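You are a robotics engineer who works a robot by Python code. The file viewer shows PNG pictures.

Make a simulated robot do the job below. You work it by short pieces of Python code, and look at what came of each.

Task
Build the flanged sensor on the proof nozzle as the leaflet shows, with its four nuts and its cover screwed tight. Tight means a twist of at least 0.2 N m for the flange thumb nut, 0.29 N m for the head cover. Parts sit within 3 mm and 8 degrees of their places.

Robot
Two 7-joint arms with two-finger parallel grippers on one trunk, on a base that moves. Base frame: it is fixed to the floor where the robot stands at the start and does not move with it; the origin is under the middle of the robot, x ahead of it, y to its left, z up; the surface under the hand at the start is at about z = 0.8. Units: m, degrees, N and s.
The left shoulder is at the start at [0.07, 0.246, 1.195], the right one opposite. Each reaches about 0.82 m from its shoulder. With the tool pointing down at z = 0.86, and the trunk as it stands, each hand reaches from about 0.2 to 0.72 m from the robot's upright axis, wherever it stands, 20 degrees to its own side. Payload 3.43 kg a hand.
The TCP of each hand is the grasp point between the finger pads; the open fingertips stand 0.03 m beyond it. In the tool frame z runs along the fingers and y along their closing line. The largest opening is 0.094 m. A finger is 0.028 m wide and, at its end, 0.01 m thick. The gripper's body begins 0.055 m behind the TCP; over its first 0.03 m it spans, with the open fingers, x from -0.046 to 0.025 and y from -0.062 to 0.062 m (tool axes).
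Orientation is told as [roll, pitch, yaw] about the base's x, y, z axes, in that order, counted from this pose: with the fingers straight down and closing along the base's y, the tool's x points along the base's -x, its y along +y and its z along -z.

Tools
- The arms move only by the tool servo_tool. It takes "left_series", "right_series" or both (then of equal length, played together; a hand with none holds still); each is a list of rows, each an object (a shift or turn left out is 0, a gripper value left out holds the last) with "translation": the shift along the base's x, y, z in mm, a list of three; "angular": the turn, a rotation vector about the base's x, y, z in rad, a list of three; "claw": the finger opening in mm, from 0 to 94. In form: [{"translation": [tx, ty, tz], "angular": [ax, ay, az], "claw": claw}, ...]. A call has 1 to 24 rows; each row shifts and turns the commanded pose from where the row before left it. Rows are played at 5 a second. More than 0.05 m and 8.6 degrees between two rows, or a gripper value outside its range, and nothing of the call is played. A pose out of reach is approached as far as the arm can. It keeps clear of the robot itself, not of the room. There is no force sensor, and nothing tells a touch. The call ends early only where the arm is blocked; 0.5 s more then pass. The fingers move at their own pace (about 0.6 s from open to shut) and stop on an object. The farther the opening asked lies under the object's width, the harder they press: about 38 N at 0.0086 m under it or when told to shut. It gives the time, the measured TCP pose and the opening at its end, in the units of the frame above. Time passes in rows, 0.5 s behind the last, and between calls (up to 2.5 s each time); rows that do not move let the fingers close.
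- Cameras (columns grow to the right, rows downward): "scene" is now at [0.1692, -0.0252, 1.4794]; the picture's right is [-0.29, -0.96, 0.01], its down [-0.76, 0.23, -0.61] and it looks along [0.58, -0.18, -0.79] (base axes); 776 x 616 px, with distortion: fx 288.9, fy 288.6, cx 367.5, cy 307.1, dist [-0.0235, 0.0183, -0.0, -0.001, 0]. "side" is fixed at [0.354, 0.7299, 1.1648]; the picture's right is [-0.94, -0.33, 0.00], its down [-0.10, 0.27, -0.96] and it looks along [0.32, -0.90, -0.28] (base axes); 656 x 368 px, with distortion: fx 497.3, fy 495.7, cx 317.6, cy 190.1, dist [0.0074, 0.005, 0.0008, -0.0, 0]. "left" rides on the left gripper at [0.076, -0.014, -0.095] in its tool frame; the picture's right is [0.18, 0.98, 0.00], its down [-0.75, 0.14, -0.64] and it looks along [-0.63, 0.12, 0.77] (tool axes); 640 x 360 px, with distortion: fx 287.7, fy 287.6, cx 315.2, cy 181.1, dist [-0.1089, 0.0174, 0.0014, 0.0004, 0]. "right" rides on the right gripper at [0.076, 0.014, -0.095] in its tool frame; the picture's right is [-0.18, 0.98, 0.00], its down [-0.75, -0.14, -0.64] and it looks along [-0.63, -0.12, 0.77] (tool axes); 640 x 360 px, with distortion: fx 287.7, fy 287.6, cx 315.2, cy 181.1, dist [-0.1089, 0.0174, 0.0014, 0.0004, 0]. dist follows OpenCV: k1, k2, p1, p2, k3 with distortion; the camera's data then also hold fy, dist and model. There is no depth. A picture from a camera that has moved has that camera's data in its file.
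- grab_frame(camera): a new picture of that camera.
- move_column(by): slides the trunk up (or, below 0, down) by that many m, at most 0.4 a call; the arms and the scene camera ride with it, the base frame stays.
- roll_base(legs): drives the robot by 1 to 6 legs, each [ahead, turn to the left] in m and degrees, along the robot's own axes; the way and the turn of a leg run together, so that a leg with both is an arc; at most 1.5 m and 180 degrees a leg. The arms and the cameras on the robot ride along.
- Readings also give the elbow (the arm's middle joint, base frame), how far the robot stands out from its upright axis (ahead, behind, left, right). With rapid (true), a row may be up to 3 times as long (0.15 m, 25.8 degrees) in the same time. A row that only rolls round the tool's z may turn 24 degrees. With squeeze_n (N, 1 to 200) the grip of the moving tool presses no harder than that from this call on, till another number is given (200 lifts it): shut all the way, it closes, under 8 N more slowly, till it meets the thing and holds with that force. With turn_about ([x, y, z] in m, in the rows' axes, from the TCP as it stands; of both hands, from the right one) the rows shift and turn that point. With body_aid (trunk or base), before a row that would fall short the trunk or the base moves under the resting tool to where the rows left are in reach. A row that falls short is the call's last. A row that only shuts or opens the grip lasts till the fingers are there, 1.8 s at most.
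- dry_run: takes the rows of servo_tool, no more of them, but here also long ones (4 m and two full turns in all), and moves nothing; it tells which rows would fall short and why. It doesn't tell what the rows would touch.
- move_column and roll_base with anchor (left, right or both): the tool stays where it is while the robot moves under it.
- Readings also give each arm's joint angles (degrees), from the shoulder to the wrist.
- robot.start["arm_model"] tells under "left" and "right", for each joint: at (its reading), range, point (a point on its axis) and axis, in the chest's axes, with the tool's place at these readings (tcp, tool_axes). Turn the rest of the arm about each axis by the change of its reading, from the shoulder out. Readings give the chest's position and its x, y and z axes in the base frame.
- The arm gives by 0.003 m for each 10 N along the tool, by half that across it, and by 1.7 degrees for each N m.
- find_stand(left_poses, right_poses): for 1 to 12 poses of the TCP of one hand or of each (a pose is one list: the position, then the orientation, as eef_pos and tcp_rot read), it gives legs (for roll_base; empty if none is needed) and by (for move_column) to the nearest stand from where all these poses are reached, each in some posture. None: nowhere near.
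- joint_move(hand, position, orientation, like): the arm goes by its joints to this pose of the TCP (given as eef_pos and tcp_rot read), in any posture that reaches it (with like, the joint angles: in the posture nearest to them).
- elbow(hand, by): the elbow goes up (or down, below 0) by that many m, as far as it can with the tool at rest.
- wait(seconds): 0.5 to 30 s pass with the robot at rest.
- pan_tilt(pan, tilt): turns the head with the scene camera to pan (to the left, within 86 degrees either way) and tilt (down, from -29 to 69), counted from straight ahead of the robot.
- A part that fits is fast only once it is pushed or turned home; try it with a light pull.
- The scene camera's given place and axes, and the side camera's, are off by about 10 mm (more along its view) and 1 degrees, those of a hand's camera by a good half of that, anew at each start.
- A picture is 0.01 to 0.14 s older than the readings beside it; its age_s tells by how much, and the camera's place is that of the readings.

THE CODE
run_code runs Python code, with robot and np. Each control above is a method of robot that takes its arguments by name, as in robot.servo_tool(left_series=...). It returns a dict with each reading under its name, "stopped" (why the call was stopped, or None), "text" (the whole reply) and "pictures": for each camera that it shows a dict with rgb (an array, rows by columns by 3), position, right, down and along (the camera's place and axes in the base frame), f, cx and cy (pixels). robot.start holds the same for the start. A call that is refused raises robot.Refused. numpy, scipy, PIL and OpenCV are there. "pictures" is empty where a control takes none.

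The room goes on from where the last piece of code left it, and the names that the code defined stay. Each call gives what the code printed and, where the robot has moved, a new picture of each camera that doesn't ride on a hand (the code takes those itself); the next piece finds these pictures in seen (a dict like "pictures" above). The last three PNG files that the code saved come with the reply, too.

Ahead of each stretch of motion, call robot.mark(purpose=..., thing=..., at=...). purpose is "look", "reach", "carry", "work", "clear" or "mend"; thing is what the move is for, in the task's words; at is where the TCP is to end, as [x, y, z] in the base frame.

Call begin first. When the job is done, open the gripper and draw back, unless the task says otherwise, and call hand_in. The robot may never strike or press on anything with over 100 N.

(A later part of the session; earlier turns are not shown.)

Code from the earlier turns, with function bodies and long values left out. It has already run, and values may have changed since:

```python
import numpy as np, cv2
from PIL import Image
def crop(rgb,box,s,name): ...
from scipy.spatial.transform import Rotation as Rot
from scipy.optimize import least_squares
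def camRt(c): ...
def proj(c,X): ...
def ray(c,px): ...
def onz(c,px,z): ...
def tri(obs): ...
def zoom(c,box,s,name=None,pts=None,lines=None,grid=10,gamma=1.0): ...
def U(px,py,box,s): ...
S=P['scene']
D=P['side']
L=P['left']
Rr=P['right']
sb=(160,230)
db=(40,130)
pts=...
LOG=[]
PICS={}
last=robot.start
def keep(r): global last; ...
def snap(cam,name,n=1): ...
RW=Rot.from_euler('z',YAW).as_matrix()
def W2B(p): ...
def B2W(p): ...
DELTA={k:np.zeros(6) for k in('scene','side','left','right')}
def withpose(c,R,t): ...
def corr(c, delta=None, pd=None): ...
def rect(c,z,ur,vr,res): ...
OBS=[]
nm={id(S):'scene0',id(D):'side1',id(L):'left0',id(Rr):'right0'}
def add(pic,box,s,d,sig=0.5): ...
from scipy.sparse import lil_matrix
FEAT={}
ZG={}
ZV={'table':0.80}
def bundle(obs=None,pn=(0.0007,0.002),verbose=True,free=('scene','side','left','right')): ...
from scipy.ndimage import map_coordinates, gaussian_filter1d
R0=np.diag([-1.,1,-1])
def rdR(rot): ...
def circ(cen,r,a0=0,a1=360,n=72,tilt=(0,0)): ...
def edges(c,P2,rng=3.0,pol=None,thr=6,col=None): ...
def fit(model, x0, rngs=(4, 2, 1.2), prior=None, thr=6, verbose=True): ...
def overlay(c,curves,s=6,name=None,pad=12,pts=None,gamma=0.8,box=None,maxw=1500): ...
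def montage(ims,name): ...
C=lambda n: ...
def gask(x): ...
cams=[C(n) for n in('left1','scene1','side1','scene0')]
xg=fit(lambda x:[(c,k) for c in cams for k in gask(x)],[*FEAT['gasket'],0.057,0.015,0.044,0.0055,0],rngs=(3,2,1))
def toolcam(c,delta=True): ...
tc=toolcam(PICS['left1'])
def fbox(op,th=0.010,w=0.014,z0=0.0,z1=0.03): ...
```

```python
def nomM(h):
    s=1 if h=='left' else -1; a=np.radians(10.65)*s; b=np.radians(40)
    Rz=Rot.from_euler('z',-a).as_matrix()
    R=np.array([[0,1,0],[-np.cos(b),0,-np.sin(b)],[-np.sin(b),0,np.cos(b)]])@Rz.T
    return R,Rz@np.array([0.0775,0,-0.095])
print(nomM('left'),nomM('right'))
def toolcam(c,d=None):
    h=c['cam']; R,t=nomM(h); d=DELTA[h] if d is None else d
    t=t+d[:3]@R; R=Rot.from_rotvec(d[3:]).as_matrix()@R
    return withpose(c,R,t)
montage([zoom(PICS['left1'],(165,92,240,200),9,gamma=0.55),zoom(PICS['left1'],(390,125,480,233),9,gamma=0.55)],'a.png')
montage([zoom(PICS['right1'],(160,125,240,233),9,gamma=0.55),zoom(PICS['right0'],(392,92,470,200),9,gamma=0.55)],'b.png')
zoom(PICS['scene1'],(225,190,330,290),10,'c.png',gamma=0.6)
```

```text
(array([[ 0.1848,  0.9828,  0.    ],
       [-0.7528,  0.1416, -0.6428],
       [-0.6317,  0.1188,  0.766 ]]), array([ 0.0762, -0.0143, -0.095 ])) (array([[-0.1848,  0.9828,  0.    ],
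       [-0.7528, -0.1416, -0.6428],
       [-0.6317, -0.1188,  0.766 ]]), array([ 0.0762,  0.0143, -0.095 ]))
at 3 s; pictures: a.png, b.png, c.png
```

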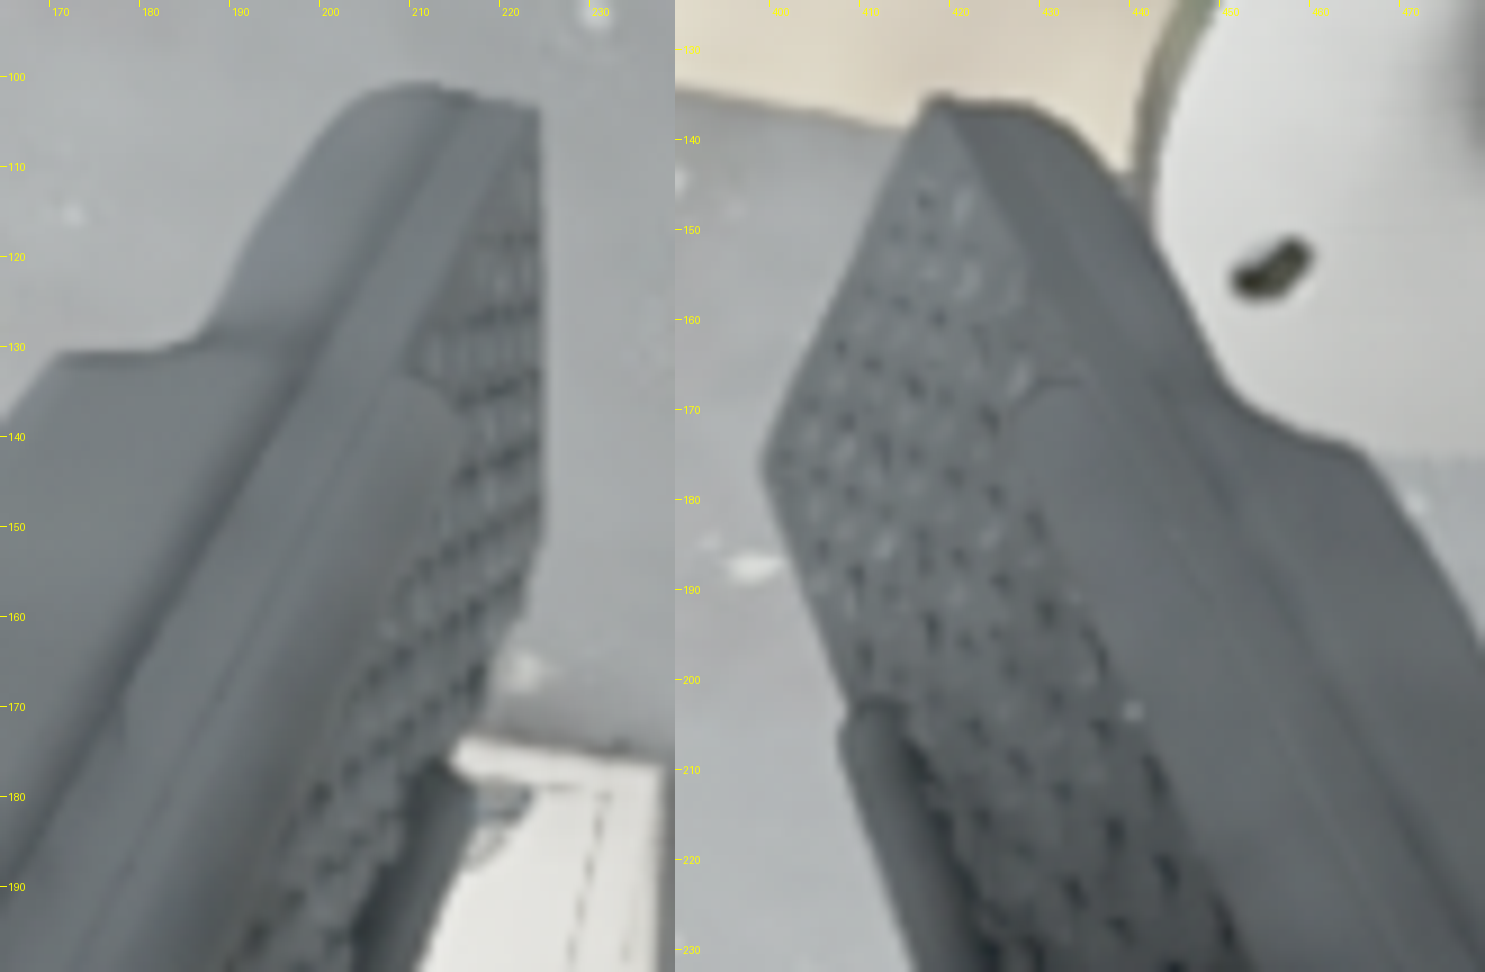

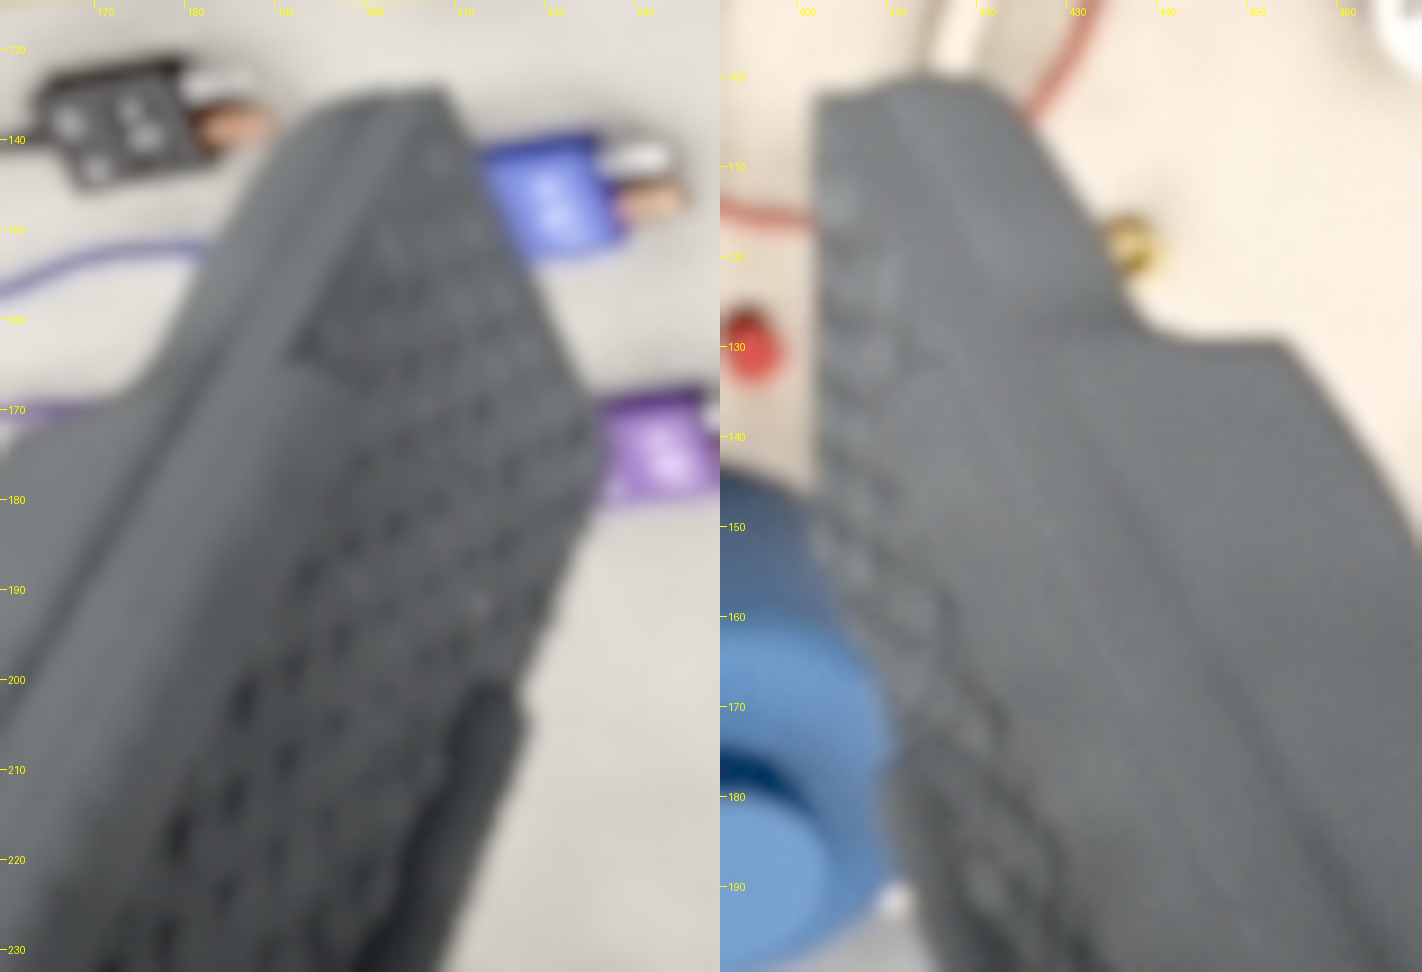

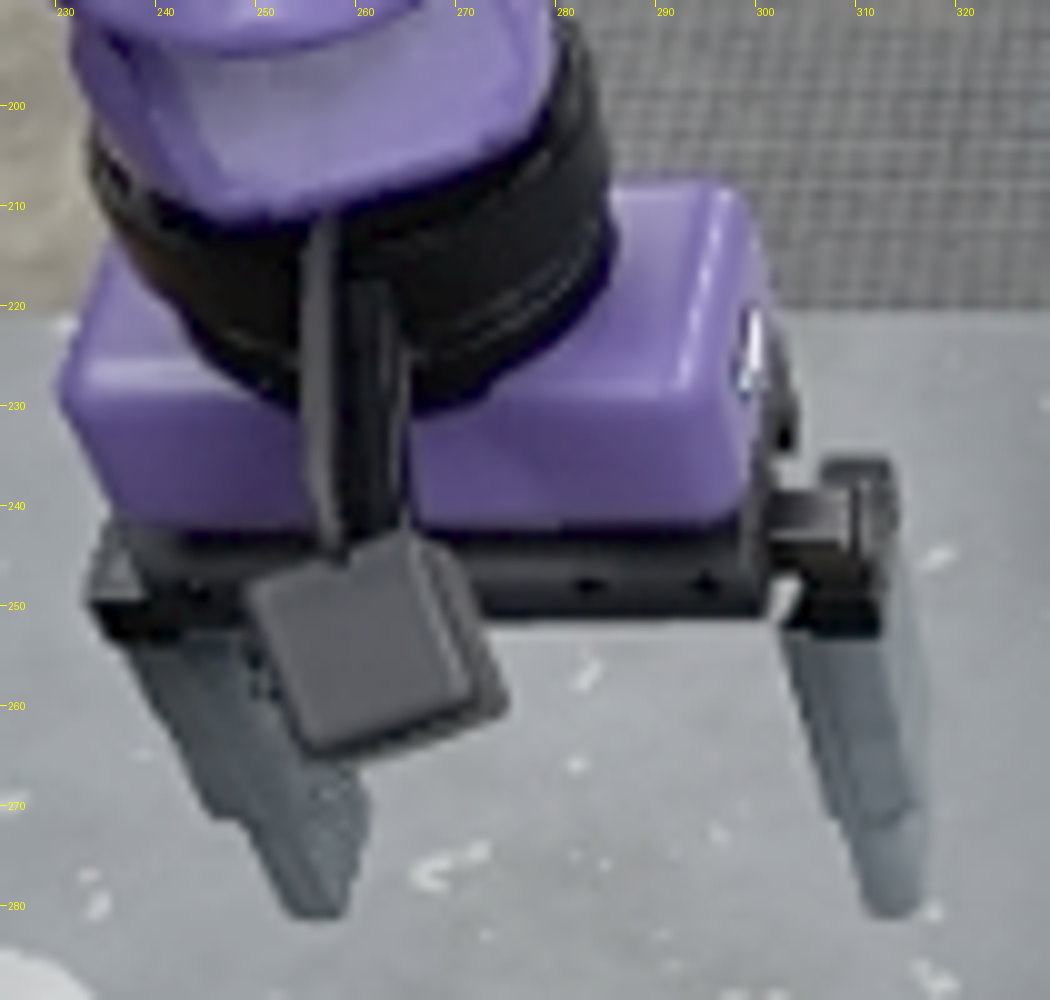

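```python
src=r'''
from scipy.optimize._numdiff import approx_derivative, group_columns
FING={'w':0.0135,'zt':0.030,'do':0.0}
FOBS=[('left',1,-1,0.0941,(224.7,103.6)),('left',-1,-1,0.0941,(225.3,152.0)),('left',1,1,0.0941,(417.5,135.0)),('left',-1,1,0.0941,(398.8,176.5)),
      ('right',1,-1,0.0941,(208.8,134.2)),('right',-1,-1,0.0941,(227.3,175.5)),('right',1,1,0.0941,(401.8,101.8)),('right',-1,1,0.0941,(401.6,149.5))]
def bundle(obs=None,pn=(0.0005,0.0015),verbose=True,show=None):
    obs=OBS if obs is None else obs
    pics=list(dict.fromkeys(o[0] for o in obs)); feats=sorted({o[1] for o in obs})
    for f in feats:
        if f not in FEAT:
            oo=[(corr(PICS[o[0]]),o[2]) for o in obs if o[1]==f]
            FEAT[f]=tri(oo)[0] if (len(oo)>1 and f not in ZG) else onz(oo[0][0],oo[0][1],ZV.get(ZG.get(f),0.81))
    cams=list(DELTA); zs=list(ZV)
    x0=np.r_[np.concatenate([DELTA[k] for k in cams]),np.concatenate([PICS[p].get('pd',np.zeros(6)) for p in pics]),np.concatenate([FEAT[f] for f in feats]),[ZV[z] for z in zs],FING['w'],FING['zt'],FING['do']]
    ic=lambda k:6*cams.index(k); op=6*len(cams); of=op+6*len(pics); oz=of+3*len(feats)
    fi={f:i for i,f in enumerate(feats)}
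    by={p:[o for o in obs if o[0]==p] for p in pics}
    idx={p:np.array([fi[o[1]] for o in by[p]]) for p in pics}; px={p:np.array([o[2] for o in by[p]]) for p in pics}; sg={p:np.array([o[3] for o in by[p]])[:,None] for p in pics}
    zf=[f for f in feats if f in ZG]; zfi=np.array([fi[f] for f in zf],int); zgi=np.array([oz+zs.index(ZG[f]) for f in zf],int)
    def res(x):
        F=x[of:oz].reshape(-1,3); out=[]
        for i,p in enumerate(pics):
            c=PICS[p]; cc=corr(c,x[ic(c['cam']):ic(c['cam'])+6],x[op+6*i:op+6*i+6])
            out.append(((proj(cc,F[idx[p]])-px[p])/sg[p]).ravel())
        w,zt,do=x[-3:]; tcs={h:toolcam(PICS[h+'1'],x[ic(h):ic(h)+6]) for h in('left','right')}
        for h,sx,sy,o,q in FOBS: out.append((proj(tcs[h],[sx*w,sy*(o/2+do),zt])[0]-q)/0.5)
        for k in cams:
            s=1.0 if k in('scene','side') else 0.55
            out.append(x[ic(k):ic(k)+6]/(s*np.array([.007,.007,.01,.012,.012,.012])))
        for i,p in enumerate(pics):
            m=0.01 if PICS[p]['cam']=='side' else PICS[p].get('pm',1.0)
            out.append(x[op+6*i:op+6*i+6]/(m*np.repeat(pn,3)))
        out.append((F[zfi,2]-x[zgi])/0.0001)
        out.append(np.array([(x[oz+zs.index('table')]-0.8)/0.01,(w-0.0135)/0.0007,(zt-0.03)/0.0005,do/0.0005]))
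        return np.concatenate(out)
    n=len(res(x0)); J=lil_matrix((n,len(x0)),dtype=int); r=0
    for i,p in enumerate(pics):
        for j in idx[p]:
            k=ic(PICS[p]['cam']); J[r:r+2,k:k+6]=1; J[r:r+2,op+6*i:op+6*i+6]=1; J[r:r+2,of+3*j:of+3*j+3]=1; r+=2
    for o in FOBS: J[r:r+2,ic(o[0]):ic(o[0])+6]=1; J[r:r+2,len(x0)-3:]=1; r+=2
    nobs=r
    for j in range(of): J[r,j]=1; r+=1
    for f in zf: J[r,of+3*fi[f]+2]=1; J[r,oz+zs.index(ZG[f])]=1; r+=1
    J[r,oz+zs.index('table')]=1
    for j in range(3): J[r+1+j,len(x0)-3+j]=1
    Jc=J.tocsr(); grp=group_columns(Jc); x=x0.copy()
    for it in range(10):
        r_=res(x); Jm=approx_derivative(res,x,method='2-point',abs_step=1e-7,sparsity=(Jc,grp),f0=r_)
        w=np.ones(n); e=np.repeat(np.linalg.norm(r_[:nobs].reshape(-1,2),axis=1),2)
        w[:nobs]=1/(1+(e/2.5)**2) if it>1 else 1/np.sqrt(1+(e/5)**2)
        H=(Jm.T@Jm.multiply(w[:,None])).toarray()+1e-3*np.eye(len(x)); dx=-np.linalg.solve(H,Jm.T@(w*r_)); x=x+dx
        if it>2 and np.abs(dx).max()<5e-6: break
    sd=np.sqrt(np.diag(np.linalg.inv(H)))
    for k in cams: DELTA[k]=x[ic(k):ic(k)+6].copy()
    for i,p in enumerate(pics): PICS[p]['pd']=x[op+6*i:op+6*i+6].copy()
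    for f in feats: FEAT[f]=x[of+3*fi[f]:of+3*fi[f]+3].copy()
    for i,z in enumerate(zs): ZV[z]=x[oz+i]
    FING['w'],FING['zt'],FING['do']=x[-3:]
    if verbose:
        for k in cams: print(k,(DELTA[k][:3]*1e3).round(1),np.degrees(DELTA[k][3:]).round(2),'+-',(sd[ic(k):ic(k)+3]*1e3).round(1),np.degrees(sd[ic(k)+3:ic(k)+6]).round(2))
        for p in (pics if show is None else pics[-show:]):
            e=np.linalg.norm(proj(corr(PICS[p]),np.array([FEAT[o[1]] for o in by[p]]))-px[p],axis=1)
            print(p,len(e),'med %.2f max %.2f'%(np.median(e),e.max()),(PICS[p]['pd'][:3]*1e3).round(2),np.degrees(PICS[p]['pd'][3:]).round(2))
        print({k:round(float(v),4) for k,v in {**ZV,**FING}.items()},'finger res',(r_[nobs-2*len(FOBS):nobs]*0.5).round(1))
'''
exec(src)
bundle(verbose=False)
# speck matching on the bench plane
def patch(c,X,half,res):
    g=np.arange(-half,half+1)*res; Uu,Vv=np.meshgrid(g,g,indexing='ij')
    Q=np.stack([X[0]+Uu.ravel(),X[1]+Vv.ravel(),np.full(Uu.size,X[2])],1)
    R,t=camRt(c); Y=(Q-t)@R.T
    if (Y[:,2]<0.02).any() or ((Y[:,0]**2+Y[:,1]**2)>3.0*Y[:,2]**2).any(): return None
    p=proj(c,Q).astype(np.float32); H,Wd=c['rgb'].shape[:2]
    if p.min()<1 or p[:,0].max()>Wd-2 or p[:,1].max()>H-2: return None
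    if 'gray' not in c: c['gray']=c.get('rgbf',c['rgb']).mean(2).astype(np.float32)
    return cv2.remap(c['gray'],p[:,0].reshape(Uu.shape),p[:,1].reshape(Uu.shape),cv2.INTER_CUBIC)
def mmpp(c,X):
    a=proj(c,np.array([X,X+[1e-3,0,0],X+[0,1e-3,0]])); return 1e-3/np.sqrt(abs(np.linalg.det(a[1:]-a[0])))
def match(cr,c,X,search=0.005,half=0.012,res=0.0005):
    h=int(half/res); s=int(search/res); A=patch(cr,X,h+s,res); B=patch(c,X,h+s,res)
    if A is None or B is None: return None
    m=max(mmpp(cr,X),mmpp(c,X)); sa=np.sqrt(max((0.6*m)**2-(0.6*mmpp(cr,X))**2,0))/res+0.5; sb_=np.sqrt(max((0.6*m)**2-(0.6*mmpp(c,X))**2,0))/res+0.5
    A=cv2.GaussianBlur(A,(0,0),sa); B=cv2.GaussianBlur(B,(0,0),sb_)
    A=A-cv2.GaussianBlur(A,(0,0),0.007/res); B=B-cv2.GaussianBlur(B,(0,0),0.007/res)
    M=cv2.matchTemplate(B,A[s:-s,s:-s].copy(),cv2.TM_CCOEFF_NORMED); i,j=np.unravel_index(M.argmax(),M.shape)
    if i in(0,2*s) or j in(0,2*s): return None
    di=0.5*(M[i-1,j]-M[i+1,j])/(M[i-1,j]-2*M[i,j]+M[i+1,j]); dj=0.5*(M[i,j-1]-M[i,j+1])/(M[i,j-1]-2*M[i,j]+M[i,j+1])
    return M[i,j],X+np.array([(i+di-s)*res,(j+dj-s)*res,0])
c=C('scene1'); res_=0.001; ur=(-0.15,0.42); vr=(-0.68,0.62)
im=rect(c,ZV['table'],ur,vr,res_); g=im.mean(2).astype(np.float32)
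dog=cv2.GaussianBlur(g,(0,0),2)-cv2.GaussianBlur(g,(0,0),7)
med=cv2.medianBlur(im,21).astype(int)
grey=((np.abs(med[...,0]-med[...,2]+8)<12)&(med.mean(2)>75)&(med.mean(2)<150)).astype(np.uint8)
grey=cv2.erode(grey,np.ones((25,25),np.uint8))
mx=(dog==cv2.dilate(dog,np.ones((17,17),np.uint8)))&(dog>6)&(grey>0)
SP={}
for n,(i,j) in enumerate(zip(*np.nonzero(mx))):
    X=np.array([ur[1]-i*res_,vr[1]-j*res_,ZV['table']])
    if abs(X[0]-0.03)<0.13 and abs(X[1])<0.075: continue
    SP['s%d'%n]=('scene1',proj(c,X)[0])
    cv2.circle(im,(int(j),int(i)),8,(255,0,0),1)
Image.fromarray(im).save('a.png'); print(len(SP))
def addspecks(name,search=0.005,thr=0.8,sig=0.3):
    c=C(name); n=0; cr={}
    OBS[:]=[o for o in OBS if not(o[0]==name and o[1] in SP and SP[o[1]][0]!=name)]
    have={(o[0],o[1]) for o in OBS}
    for f,(rn,px) in SP.items():
        if rn==name: continue
        if rn not in cr: cr[rn]=C(rn)
        X=onz(cr[rn],px,ZV[ZG.get(f,'table')]); m=match(cr[rn],c,X,search)
        if m is None or m[0]<thr: continue
        ZG.setdefault(f,'table')
        if (rn,f) not in have: OBS.append((rn,f,px,0.2))
        OBS.append((name,f,proj(c,m[1])[0],max(sig,0.25*mmpp(cr[rn],X)/mmpp(c,X)))); n+=1
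    return n
for n in('scene0','left0','left1','right0','right1','side1'): print(n,addspecks(n,0.008))
bundle()
```

```text
144
scene0 103
left0 24
left1 49
right0 46
right1 35
side1 27
scene [ 2.4 -9.2 -5.3] [-0.07 -0.31 -0.58] +- [0.9 0.9 1.4] [0.08 0.08 0.08]
side [ 6.5  1.6 -3. ] [ 0.1   0.03 -0.25] +- [1.3 1.5 1.5] [0.04 0.06 0.04]
left [-3.5 -1.7  1.5] [-0.07 -0.39 -0.4 ] +- [0.3 0.5 1.4] [0.1  0.08 0.07]
right [ 5.9 -0.9  1.5] [-0.08  0.49  0.59] +- [0.3 0.4 1.4] [0.09 0.08 0.07]
scene0 120 med 0.11 max 1.35 [-0.04 -0.14  0.05] [0. 0. 0.]
left0 39 med 0.20 max 3.93 [-0.01 -0.33 -0.13] [0.01 0.05 0.08]
side1 48 med 0.23 max 1.01 [-0. -0. -0.] [ 0. -0. -0.]
right0 53 med 0.10 max 3.42 [-0.33 -0.22  0.38] [-0.08  0.02 -0.01]
scene1 150 med 0.07 max 1.26 [ 0.06  0.13 -0.01] [-0.   -0.   -0.01]
left1 57 med 0.12 max 4.56 [ 0.41  0.24 -0.17] [-0.02 -0.05 -0.06]
right1 38 med 0.09 max 0.61 [-0.06  0.33 -0.11] [-0.   -0.01  0.06]
{'table': 0.7982, 'w': 0.0135, 'zt': 0.03, 'do': 0.0003} finger res [-0.   0.  -0.4 -0.5  0.5  0.4 -0.   0.  -0.1 -0.5  0.8 -0.6 -0.4  0.4 -0.   0.7]
at 3 s; pictures: a.png
```

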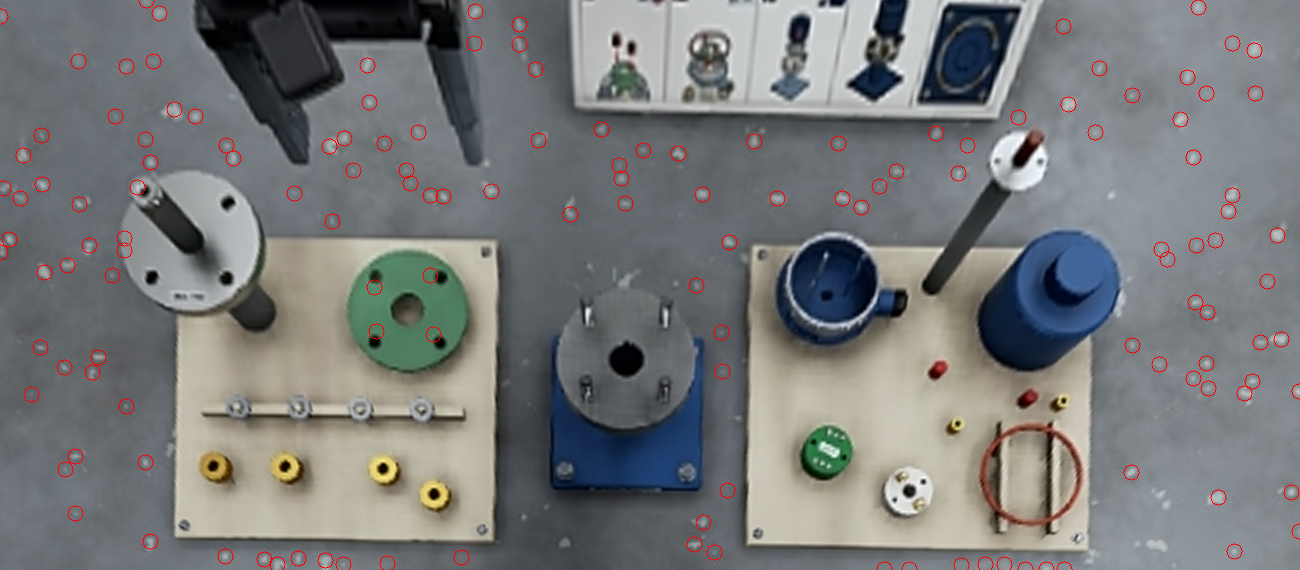

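```python
def dropspecks(pred):
    c=C('scene1'); bad=[f for f,(rn,px) in SP.items() if rn=='scene1' and pred(onz(c,px,ZV['table']))]
    for f in bad: SP.pop(f); ZG.pop(f,None); FEAT.pop(f,None)
    OBS[:]=[o for o in OBS if o[1] not in bad]; print('dropped',len(bad))
dropspecks(lambda X:(abs(X[0]-0.11)<0.06 and abs(X[1]-0.21)<0.06) or np.hypot(X[0]-0.23,X[1]-0.48)<0.015 or np.hypot(X[0]-0.175,X[1]-0.495)<0.015 or (X[0]>0.36 and 0.1<X[1]<0.2))
bundle(verbose=False)
xg=fit(lambda x:[(c,k) for c in [C(n) for n in('left1','scene1','side1','scene0')] for k in gask(x)],xg,rngs=(3,2,1)); print(xg)
def Ry(yaw,pitch=0,roll=0):  # tool orientation in W
    return Rot.from_euler('xyz',[roll,pitch,yaw],degrees=True).as_matrix()@R0
def rd(h,r=None):
    r=last if r is None else r
    return B2W(r[h+'_eef_pos']), Rot.from_matrix(RW.T@rdR(r[h+'_tcp_rot'])@R0).as_euler('xyz',degrees=True)
def tool_from(cW):
    # tool pose in W from a corrected hand camera
    tc=toolcam(cW); Rc,t=camRt(cW); Rm,tm=camRt(tc); Rt=Rc.T@Rm
    return t-Rt@tm, Rt
def eul(Rt): return Rot.from_matrix(Rt@R0).as_euler('xyz',degrees=True)
CMD={}
for h in('left','right'):
    p,Rt=tool_from(C(h+'1')); print(h,p,eul(Rt),rd(h)); CMD[h]=dict(p=p,e=eul(Rt),claw=94.0)
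def plan(h,wps,v=0.035,w=7.0,rad=0.03,nmin=2,start=None):
    # wps: dicts with p (W), e=[roll,pitch,yaw] or yaw, claw. Returns sampled states
    s=dict(CMD[h] if start is None else start); K=[np.r_[s['p'],s['e'],s['claw']]]
    for q in wps:
        k=K[-1].copy()
        if 'p' in q: k[:3]=q['p']
        if 'd' in q: k[:3]+=q['d']
        if 'e' in q: k[3:6]=q['e']
        if 'yaw' in q: k[5]=q['yaw']
        if 'claw' in q: k[6]=q['claw']
        K.append(k)
    K=np.array(K); pts=[K[0]]
    for i in range(1,len(K)-1):
        a,b,c=K[i-1],K[i],K[i+1]; r=wps[i-1].get('rad',rad)
        fa=min(0.5 if i>1 else 0.9,r/(np.linalg.norm(a[:3]-b[:3])+1e-9)); fc=min(0.5 if i<len(K)-2 else 0.9,r/(np.linalg.norm(c[:3]-b[:3])+1e-9))
        A=b+(a-b)*fa; Cc=b+(c-b)*fc
        for t in np.linspace(0,1,12): pts.append((1-t)**2*A+2*t*(1-t)*b+t*t*Cc)
    pts.append(K[-1]); pts=np.array(pts); d=np.diff(pts,axis=0)
    cost=np.maximum.reduce([np.linalg.norm(d[:,:3],axis=1)/v,np.linalg.norm(d[:,3:6],axis=1)/w,np.abs(d[:,6])/30])+1e-9
    Sx=np.r_[0,np.cumsum(cost)]; T=Sx[-1]; ramp=min(2.5,T); n=max(nmin,int(np.ceil(T+ramp)))
    tt=np.linspace(0,1,400); rr=min(0.5,ramp/n) if T>1e-3 else 0.5; vel=np.minimum(1,np.minimum(tt,1-tt)/max(rr,1e-3)); cs=np.r_[0,np.cumsum((vel[1:]+vel[:-1])/2)]; cs/=cs[-1]
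    ss=np.interp(np.arange(1,n+1)/n,tt,cs)*T
    return np.stack([np.interp(ss,Sx,pts[:,j]) for j in range(7)],1)
def torows(h,St,start=None):
    s=CMD[h] if start is None else start; prev=np.r_[s['p'],s['e'],s['claw']]; rows=[]
    for k in St:
        dR=Rot.from_matrix(Ry(k[5],k[4],k[3])@Ry(prev[5],prev[4],prev[3]).T).as_rotvec()
        row={'translation':(RW@(k[:3]-prev[:3])*1e3).round(3).tolist(),'angular':(RW@dR).round(6).tolist()}
        if abs(k[6]-prev[6])>1e-6: row['claw']=float(np.clip(round(k[6],2),0,94))
        rows.append(row); prev=k
    return rows
def play(series,quiet=False,**kw):
    n=max(len(s) for s in series.values()); series={h:np.vstack([s]+[s[-1:]]*(n-len(s))) for h,s in series.items()}
    nch=int(np.ceil(n/24)); cuts=np.linspace(0,n,nch+1).round().astype(int)
    for a,b in zip(cuts[:-1],cuts[1:]):
        r=keep(robot.servo_tool(**{h+'_series':torows(h,s[a:b]) for h,s in series.items()},**kw))
        for h,s in series.items(): k=s[b-1]; CMD[h]=dict(p=k[:3].copy(),e=k[3:6].copy(),claw=k[6])
        LOG[-1]['cmd']={h:dict(CMD[h]) for h in CMD}
        if r['stopped']: print('STOPPED',r['stopped'],r['text']); raise RuntimeError('stopped')
    if not quiet:
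        for h in series: state(h)
    return r
def state(h):
    p,e=rd(h); de=(e-CMD[h]['e']+180)%360-180
    print(h,'t=%.1f'%last['time'],'cmd',CMD[h]['p'].round(4),CMD[h]['e'].round(1),'| meas-cmd',((p-CMD[h]['p'])*1e3).round(1),de.round(1),'open',last[h+'_opening'],'j',last[h+'_joint angles'])
def go(h,wps,v=0.035,w=7.0,rad=0.03,nmin=2,**kw): return play({h:plan(h,wps,v,w,rad,nmin)},**kw)
def mark(purpose,thing,p): robot.mark(purpose=purpose,thing=thing,at=[float(a) for a in W2B(p).round(4)])
gp=np.array([xg[0],xg[1]-0.0335,xg[2]+0.03])
St=plan('left',[dict(p=gp+[0,0,0.10],e=[0,0,0],claw=57),dict(p=gp+[0,0,0.03])])
print(len(St)); print(robot.dry_run(left_series=torows('left',St))['text'])
mark('reach','gasket',gp)
r=play({'left':St}); print(r['text'], list(r['pictures']))
c=snap('left','left2',3); print(addspecks('left2',0.008))
overlay(C('left2'),gask(xg),3,'a.png',box=(0,0,640,360))
```

```text
dropped 11
fit n [64, 36, 16, 16, 16, 16, 66, 36, 16, 16, 16, 16, 68, 36, 16, 16, 16, 5, 71, 36, 16, 16, 16, 16] med|r| 0.12
[ 0.0994  0.2073  0.8189  0.0587  0.0161  0.045   0.0059 -0.0118]
left [0.0492 0.1369 1.1038] [-0.071   0.1737 -0.1595] (array([0.0496, 0.1375, 1.1042]), array([-0.1,  0.1, -0.1]))
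right [-0.1145 -0.6315  1.1659] [ 0.3397 -0.1653  0.0585] (array([-0.1143, -0.632 ,  1.166 ]), array([ 0.5,  0. , -0. ]))
10
every row is in reach
left t=6.4 cmd [0.0994 0.1738 0.8789] [0. 0. 0.] | meas-cmd [-2.4  0.   0.8] [-0.4  0.  -0.2] open 0.057 j [117.5, 18.6, 28.6, 89.2, -38.5, -51.4, 53.1]
time: 6.4
left_eef_pos: [0.7716, 0.0195, 0.8797]
left_tcp_rot: [-0.4, 0.0, -14.2]
left_opening: 0.057
left_joint angles: [117.5, 18.6, 28.6, 89.2, -38.5, -51.4, 53.1]
left_elbow: [0.5742, 0.2137, 1.3028]
right_eef_pos: [0.3714, -0.7112, 1.1661]
right_tcp_rot: [0.5, 0.0, -14.0]
right_opening: 0.0941
right_joint angles: [156.7, 10.3, -63.6, 91.0, 43.0, -83.0, -45.6]
right_elbow: [0.2865, -0.3822, 1.4474]
left joints allow a turn about the tool's z of: [240.0, -170.0]
trunk travel left (down, up): [-0.775, 0.065]
robot x, y, heading: [0.1792, -0.0204, -13.6]
stands out: [0.626, 0.271, 0.399, 0.685]
chest position: [0.2072, -0.0287, 1.1987]
chest axes: [[0.9704, -0.24, -0.0251], [0.2401, 0.9708, 0.0001], [0.0243, -0.0062, 0.9997]]
head pan, tilt: [0.1, 54.9] []
6
at 6 s; pictures: scene, side, a.png
```

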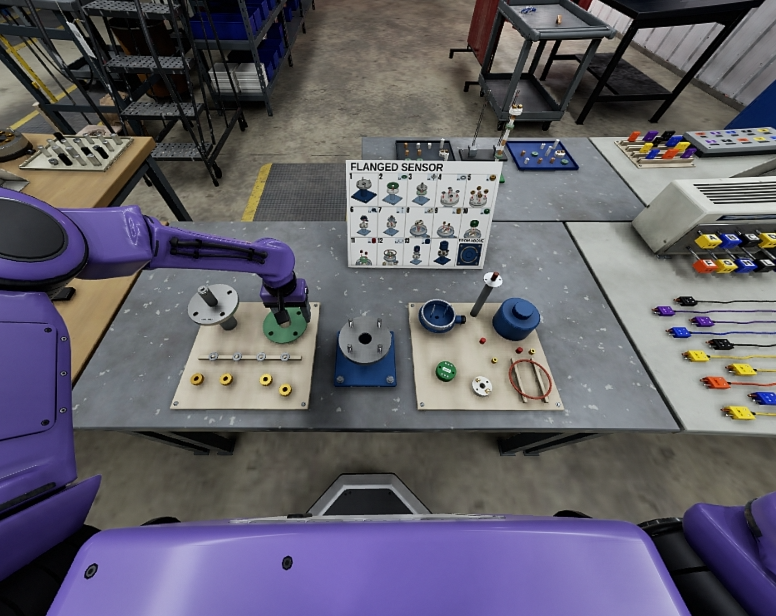

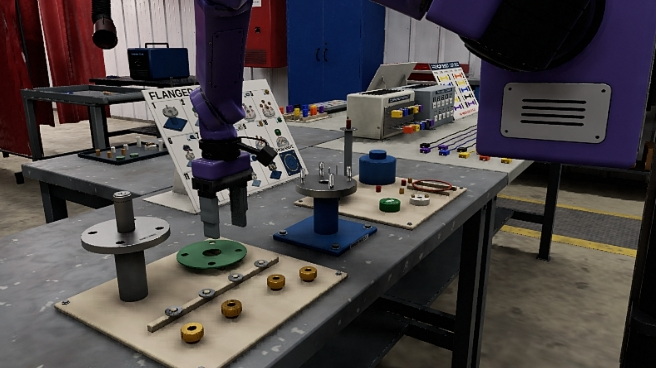

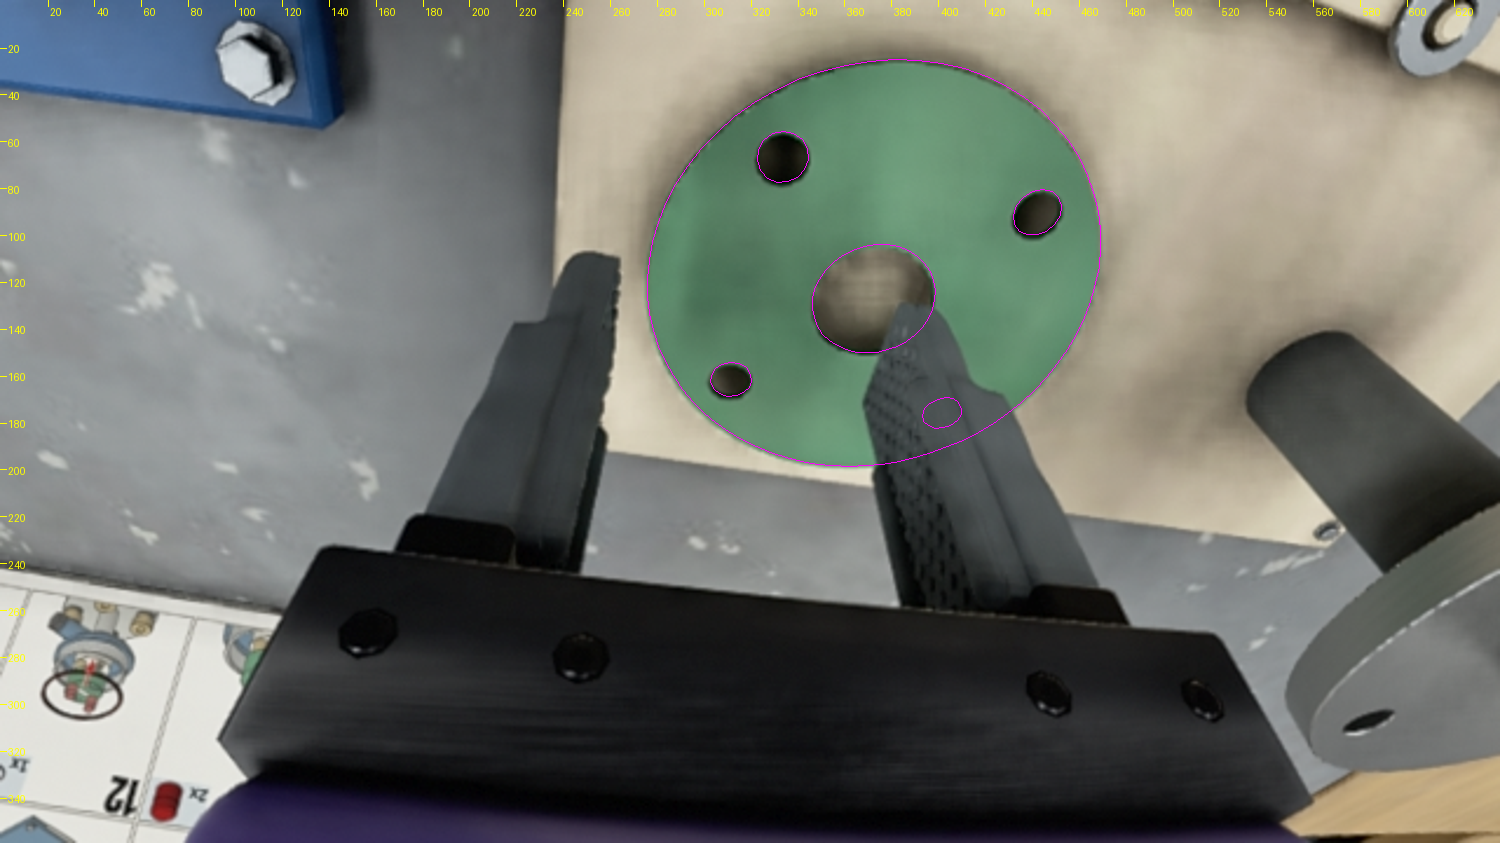

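```python
def holecen(c,X,r,rng=(3,1.5),a0=0,a1=360,**o):
    x=fit(lambda x:[(c,circ([x[0],x[1],X[2]],x[2],a0,a1,n=32),o)],[X[0],X[1],r],rngs=rng,verbose=False)
    return proj(c,[x[0],x[1],X[2]])[0],x
OBS[:]=[o for o in OBS if o[1]!='gasket']
for n in('left1','left2','scene1','scene0','side1'):
    c=C(n)
    for k in range(4):
        if n=='left2' and k==0: continue
        if n=='side1' and k==3: continue
        a=xg[7]+np.pi/4+k*np.pi/2; X=xg[:3]+xg[5]*np.array([np.cos(a),np.sin(a),0])
        p,x=holecen(c,X,xg[6],(2,1)); OBS.append((n,'gh%d'%k,p,0.3))
bundle(show=2)
c=C('left2'); print('tool',tool_from(c)[0],eul(tool_from(c)[1]), 'raw cam', tool_from(corr(PICS['left2'],pd=np.zeros(6)))[0])
xg=fit(lambda x:[(c,k) for c in [C(n) for n in('left2','left1','scene1','side1','scene0')] for k in gask(x)],xg,rngs=(2,1)); print(xg)
def fcurves(op,z0=0.012):
    w,zt,do=FING['w'],FING['zt'],FING['do']; o=[]
    for s in(1,-1):
        y0=s*(op/2+do); y1=s*(op/2+0.010)
        o.append(np.array([[w,y0,z0],[w,y0,zt],[-w,y0,zt],[-w,y0,z0]])); o.append(np.array([[w,y1,z0],[w,y1,zt],[w,y0,zt]]))
    return o
tc=toolcam(PICS['left2'])
montage([overlay(tc,fcurves(0.057),9,box=(225,98,280,190),gamma=0.6),overlay(tc,fcurves(0.057),9,box=(355,118,425,210),gamma=0.6)],'a.png')
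zoom(PICS['left2'],(0,245,125,360),8,grid=0).rotate(180).save('b.png')
c=snap('side','side2',3); zoom(c,(170,170,280,280),9,'c.png',gamma=0.7)
```

```text
scene [ 2.4 -9.5 -5.5] [-0.08 -0.31 -0.6 ] +- [0.9 0.9 1.3] [0.08 0.08 0.07]
side [ 6.1  1.2 -3.2] [ 0.11  0.01 -0.26] +- [1.3 1.4 1.3] [0.04 0.06 0.04]
left [-3.6 -1.7  1.4] [-0.05 -0.41 -0.41] +- [0.2 0.4 1.4] [0.09 0.07 0.07]
right [ 5.9 -0.9  1.3] [-0.06  0.5   0.58] +- [0.3 0.4 1.3] [0.09 0.08 0.07]
right1 38 med 0.10 max 0.59 [-0.04  0.37 -0.09] [ 0.   -0.02  0.06]
left2 9 med 0.08 max 0.42 [-0.14 -0.05 -0.41] [0.01 0.04 0.03]
{'table': 0.7985, 'w': 0.0135, 'zt': 0.03, 'do': 0.0003} finger res [-0.   0.  -0.4 -0.5  0.5  0.4 -0.   0.  -0.1 -0.5  0.8 -0.6 -0.4  0.3 -0.   0.7]
tool [0.0961 0.1738 0.8799] [-0.3781  0.1112 -0.1945] raw cam [0.0963 0.1738 0.8804]
fit n [57, 28, 0, 16, 16, 16, 66, 36, 16, 16, 16, 16, 66, 36, 16, 16, 16, 16, 68, 36, 16, 16, 16, 5, 70, 36, 15, 16, 16, 16] med|r| 0.14
[ 0.0995  0.2072  0.8194  0.0587  0.0161  0.045   0.006  -0.0125]
at 6 s; pictures: a.png, b.png, c.png
```

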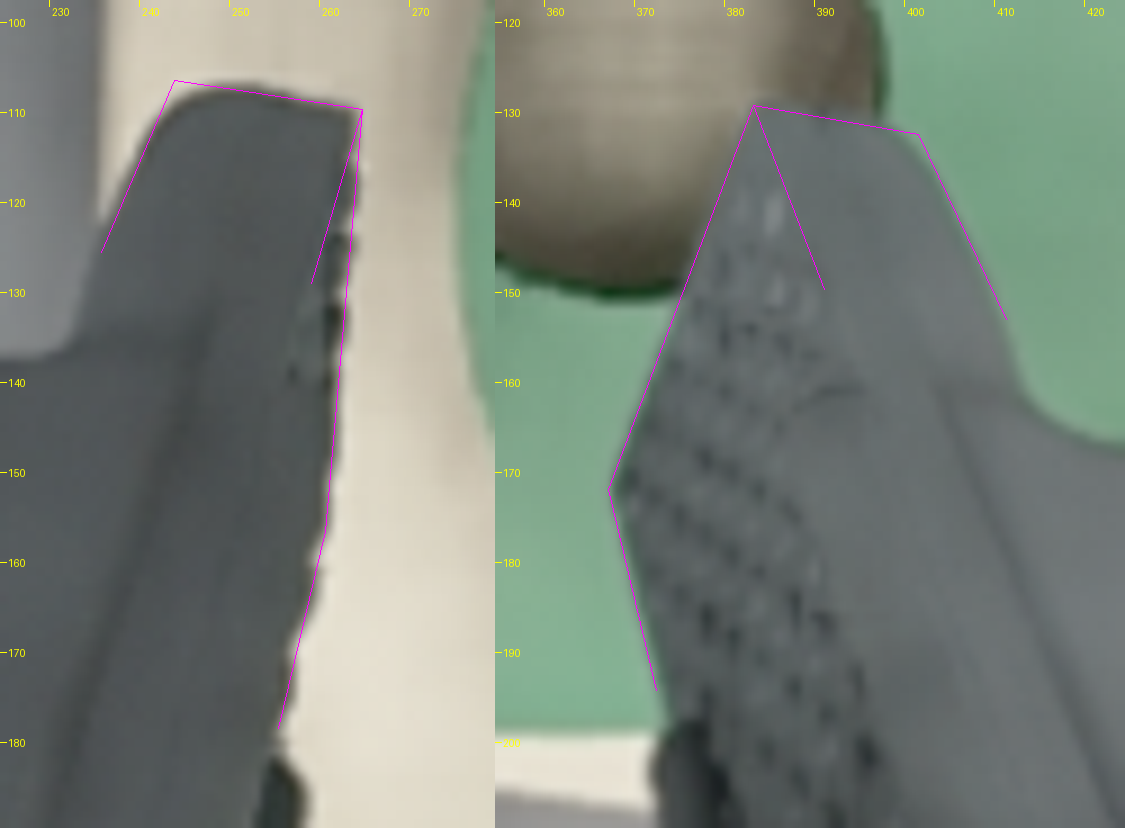

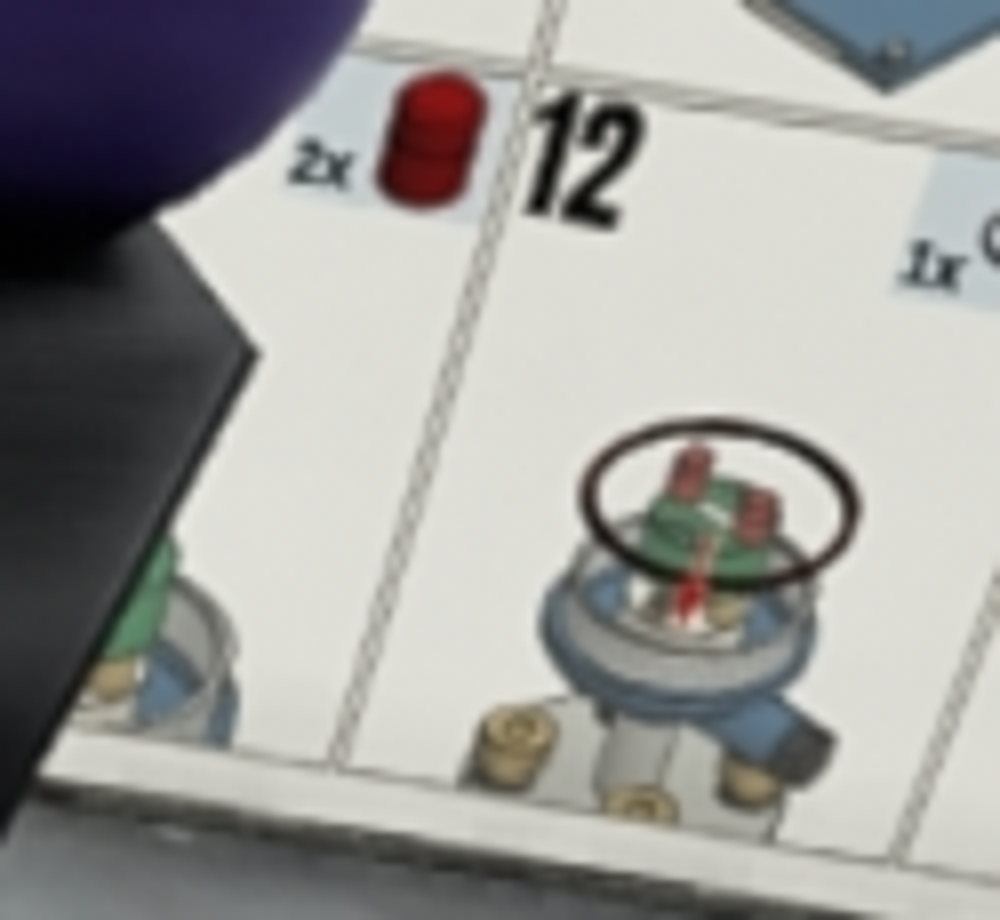

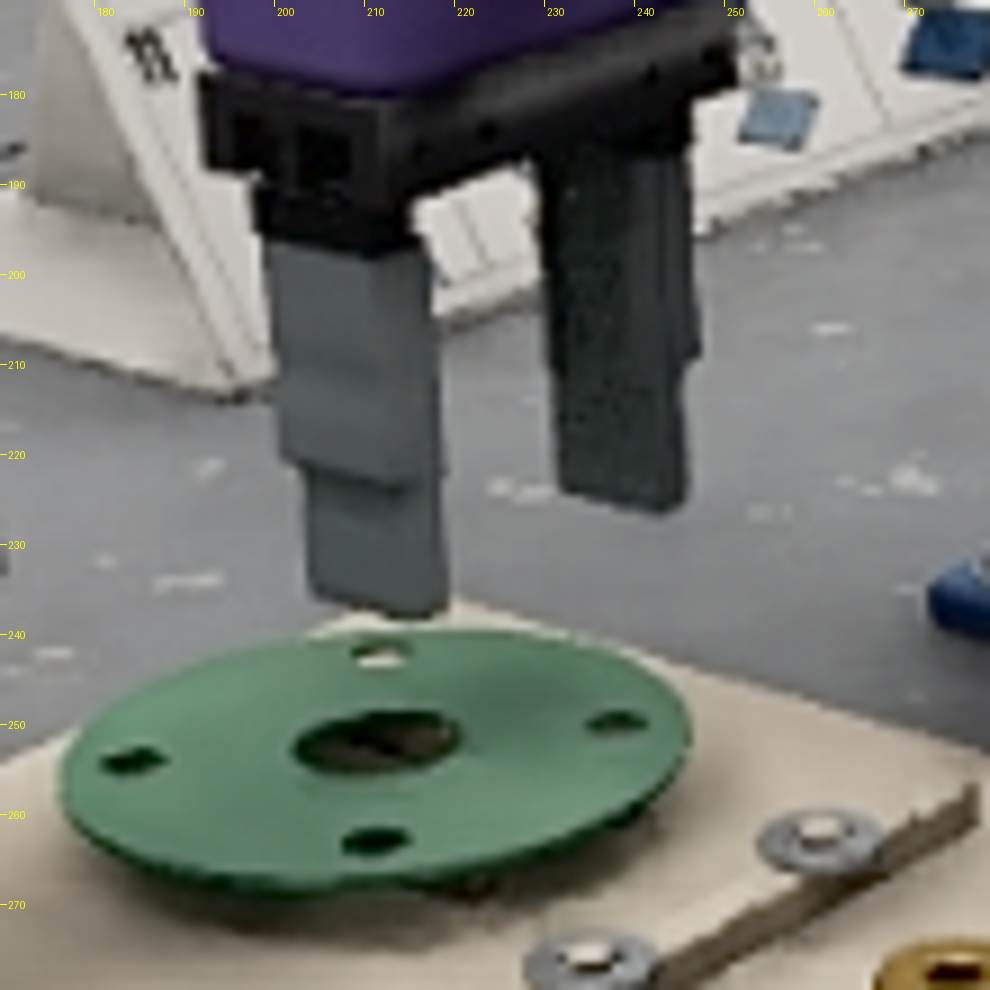

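```python
def anchor(h,p,e=None):
    CMD[h]['p']=np.array(p,float)
    if e is not None:
        e=np.array(e,float); e[2]+=360*np.round((CMD[h]['e'][2]-e[2])/360); CMD[h]['e']=e
def campose(name,raw=False):
    c=corr(PICS[name],pd=np.zeros(6)) if raw else C(name); p,Rt=tool_from(c); return p,eul(Rt)
anchor('left',*campose('left2'))
gp=np.array([xg[0],xg[1]-0.0332,xg[2]+0.03])
go('left',[dict(p=gp+[0,0,0.004],e=[0,0,0])],v=0.015)
snap('left','left3',3); print(addspecks('left3',0.004))
c=C('left3'); print('raw',campose('left3',True))
for k in (1,2,3):
    a=xg[7]+np.pi/4+k*np.pi/2; X=xg[:3]+xg[5]*np.array([np.cos(a),np.sin(a),0])
    p,x=holecen(c,X,xg[6],(3,1)); OBS.append(('left3','gh%d'%k,p,0.3))
bundle(show=2); c=C('left3'); print(campose('left3'))
xg3=fit(lambda x:[(c,k) for k in gask(np.r_[x[:3],xg[3:7],x[3]])],np.r_[xg[:3],xg[7]],rngs=(2,1)); print(xg3)
p,Rt=tool_from(c); print('hole centre in tool',(xg3[:3]-p)@Rt)
overlay(c,gask(xg)+[(p+k@Rt.T,(0,255,255)) for k in fcurves(0.057)],5,'a.png',box=(220,30,520,240))
```

```text
left t=7.9 cmd [0.0995 0.174  0.8534] [0. 0. 0.] | meas-cmd [ 1.3 -0.1 -1.6] [0.2 0.  0. ] open 0.057 j [112.7, 17.2, 28.8, 85.4, -40.1, -49.9, 52.9]
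6
raw (array([0.1005, 0.1741, 0.8512]), array([ 0.1467,  0.0494, -0.2013]))
scene [ 2.4 -9.2 -5.4] [-0.08 -0.31 -0.59] +- [0.9 0.9 1.3] [0.08 0.08 0.07]
side [ 6.2  1.6 -3.5] [ 0.11  0.02 -0.25] +- [1.2 1.4 1.2] [0.04 0.06 0.04]
left [-3.6 -1.7  1.5] [-0.06 -0.43 -0.39] +- [0.2 0.4 1.4] [0.08 0.07 0.06]
right [ 5.9 -1.   1.5] [-0.07  0.49  0.59] +- [0.3 0.4 1.3] [0.09 0.08 0.07]
left2 9 med 0.14 max 0.43 [-0.23  0.11 -0.69] [0.01 0.06 0.04]
left3 9 med 0.11 max 0.27 [ 0.22 -0.23  0.61] [ 0.   -0.05  0.02]
{'table': 0.798, 'w': 0.0135, 'zt': 0.03, 'do': 0.0003} finger res [-0.  -0.  -0.4 -0.6  0.5  0.4 -0.   0.  -0.1 -0.5  0.8 -0.6 -0.4  0.3 -0.   0.7]
(array([0.1008, 0.1739, 0.8518]), array([ 0.1482,  0.0032, -0.1768]))
fit n [62, 26, 0, 16, 16, 16] med|r| 0.24
[ 0.0996  0.2075  0.8185 -0.0129]
hole centre in tool [0.0012 0.0335 0.0335]
at 8 s; pictures: scene, side, a.png
```

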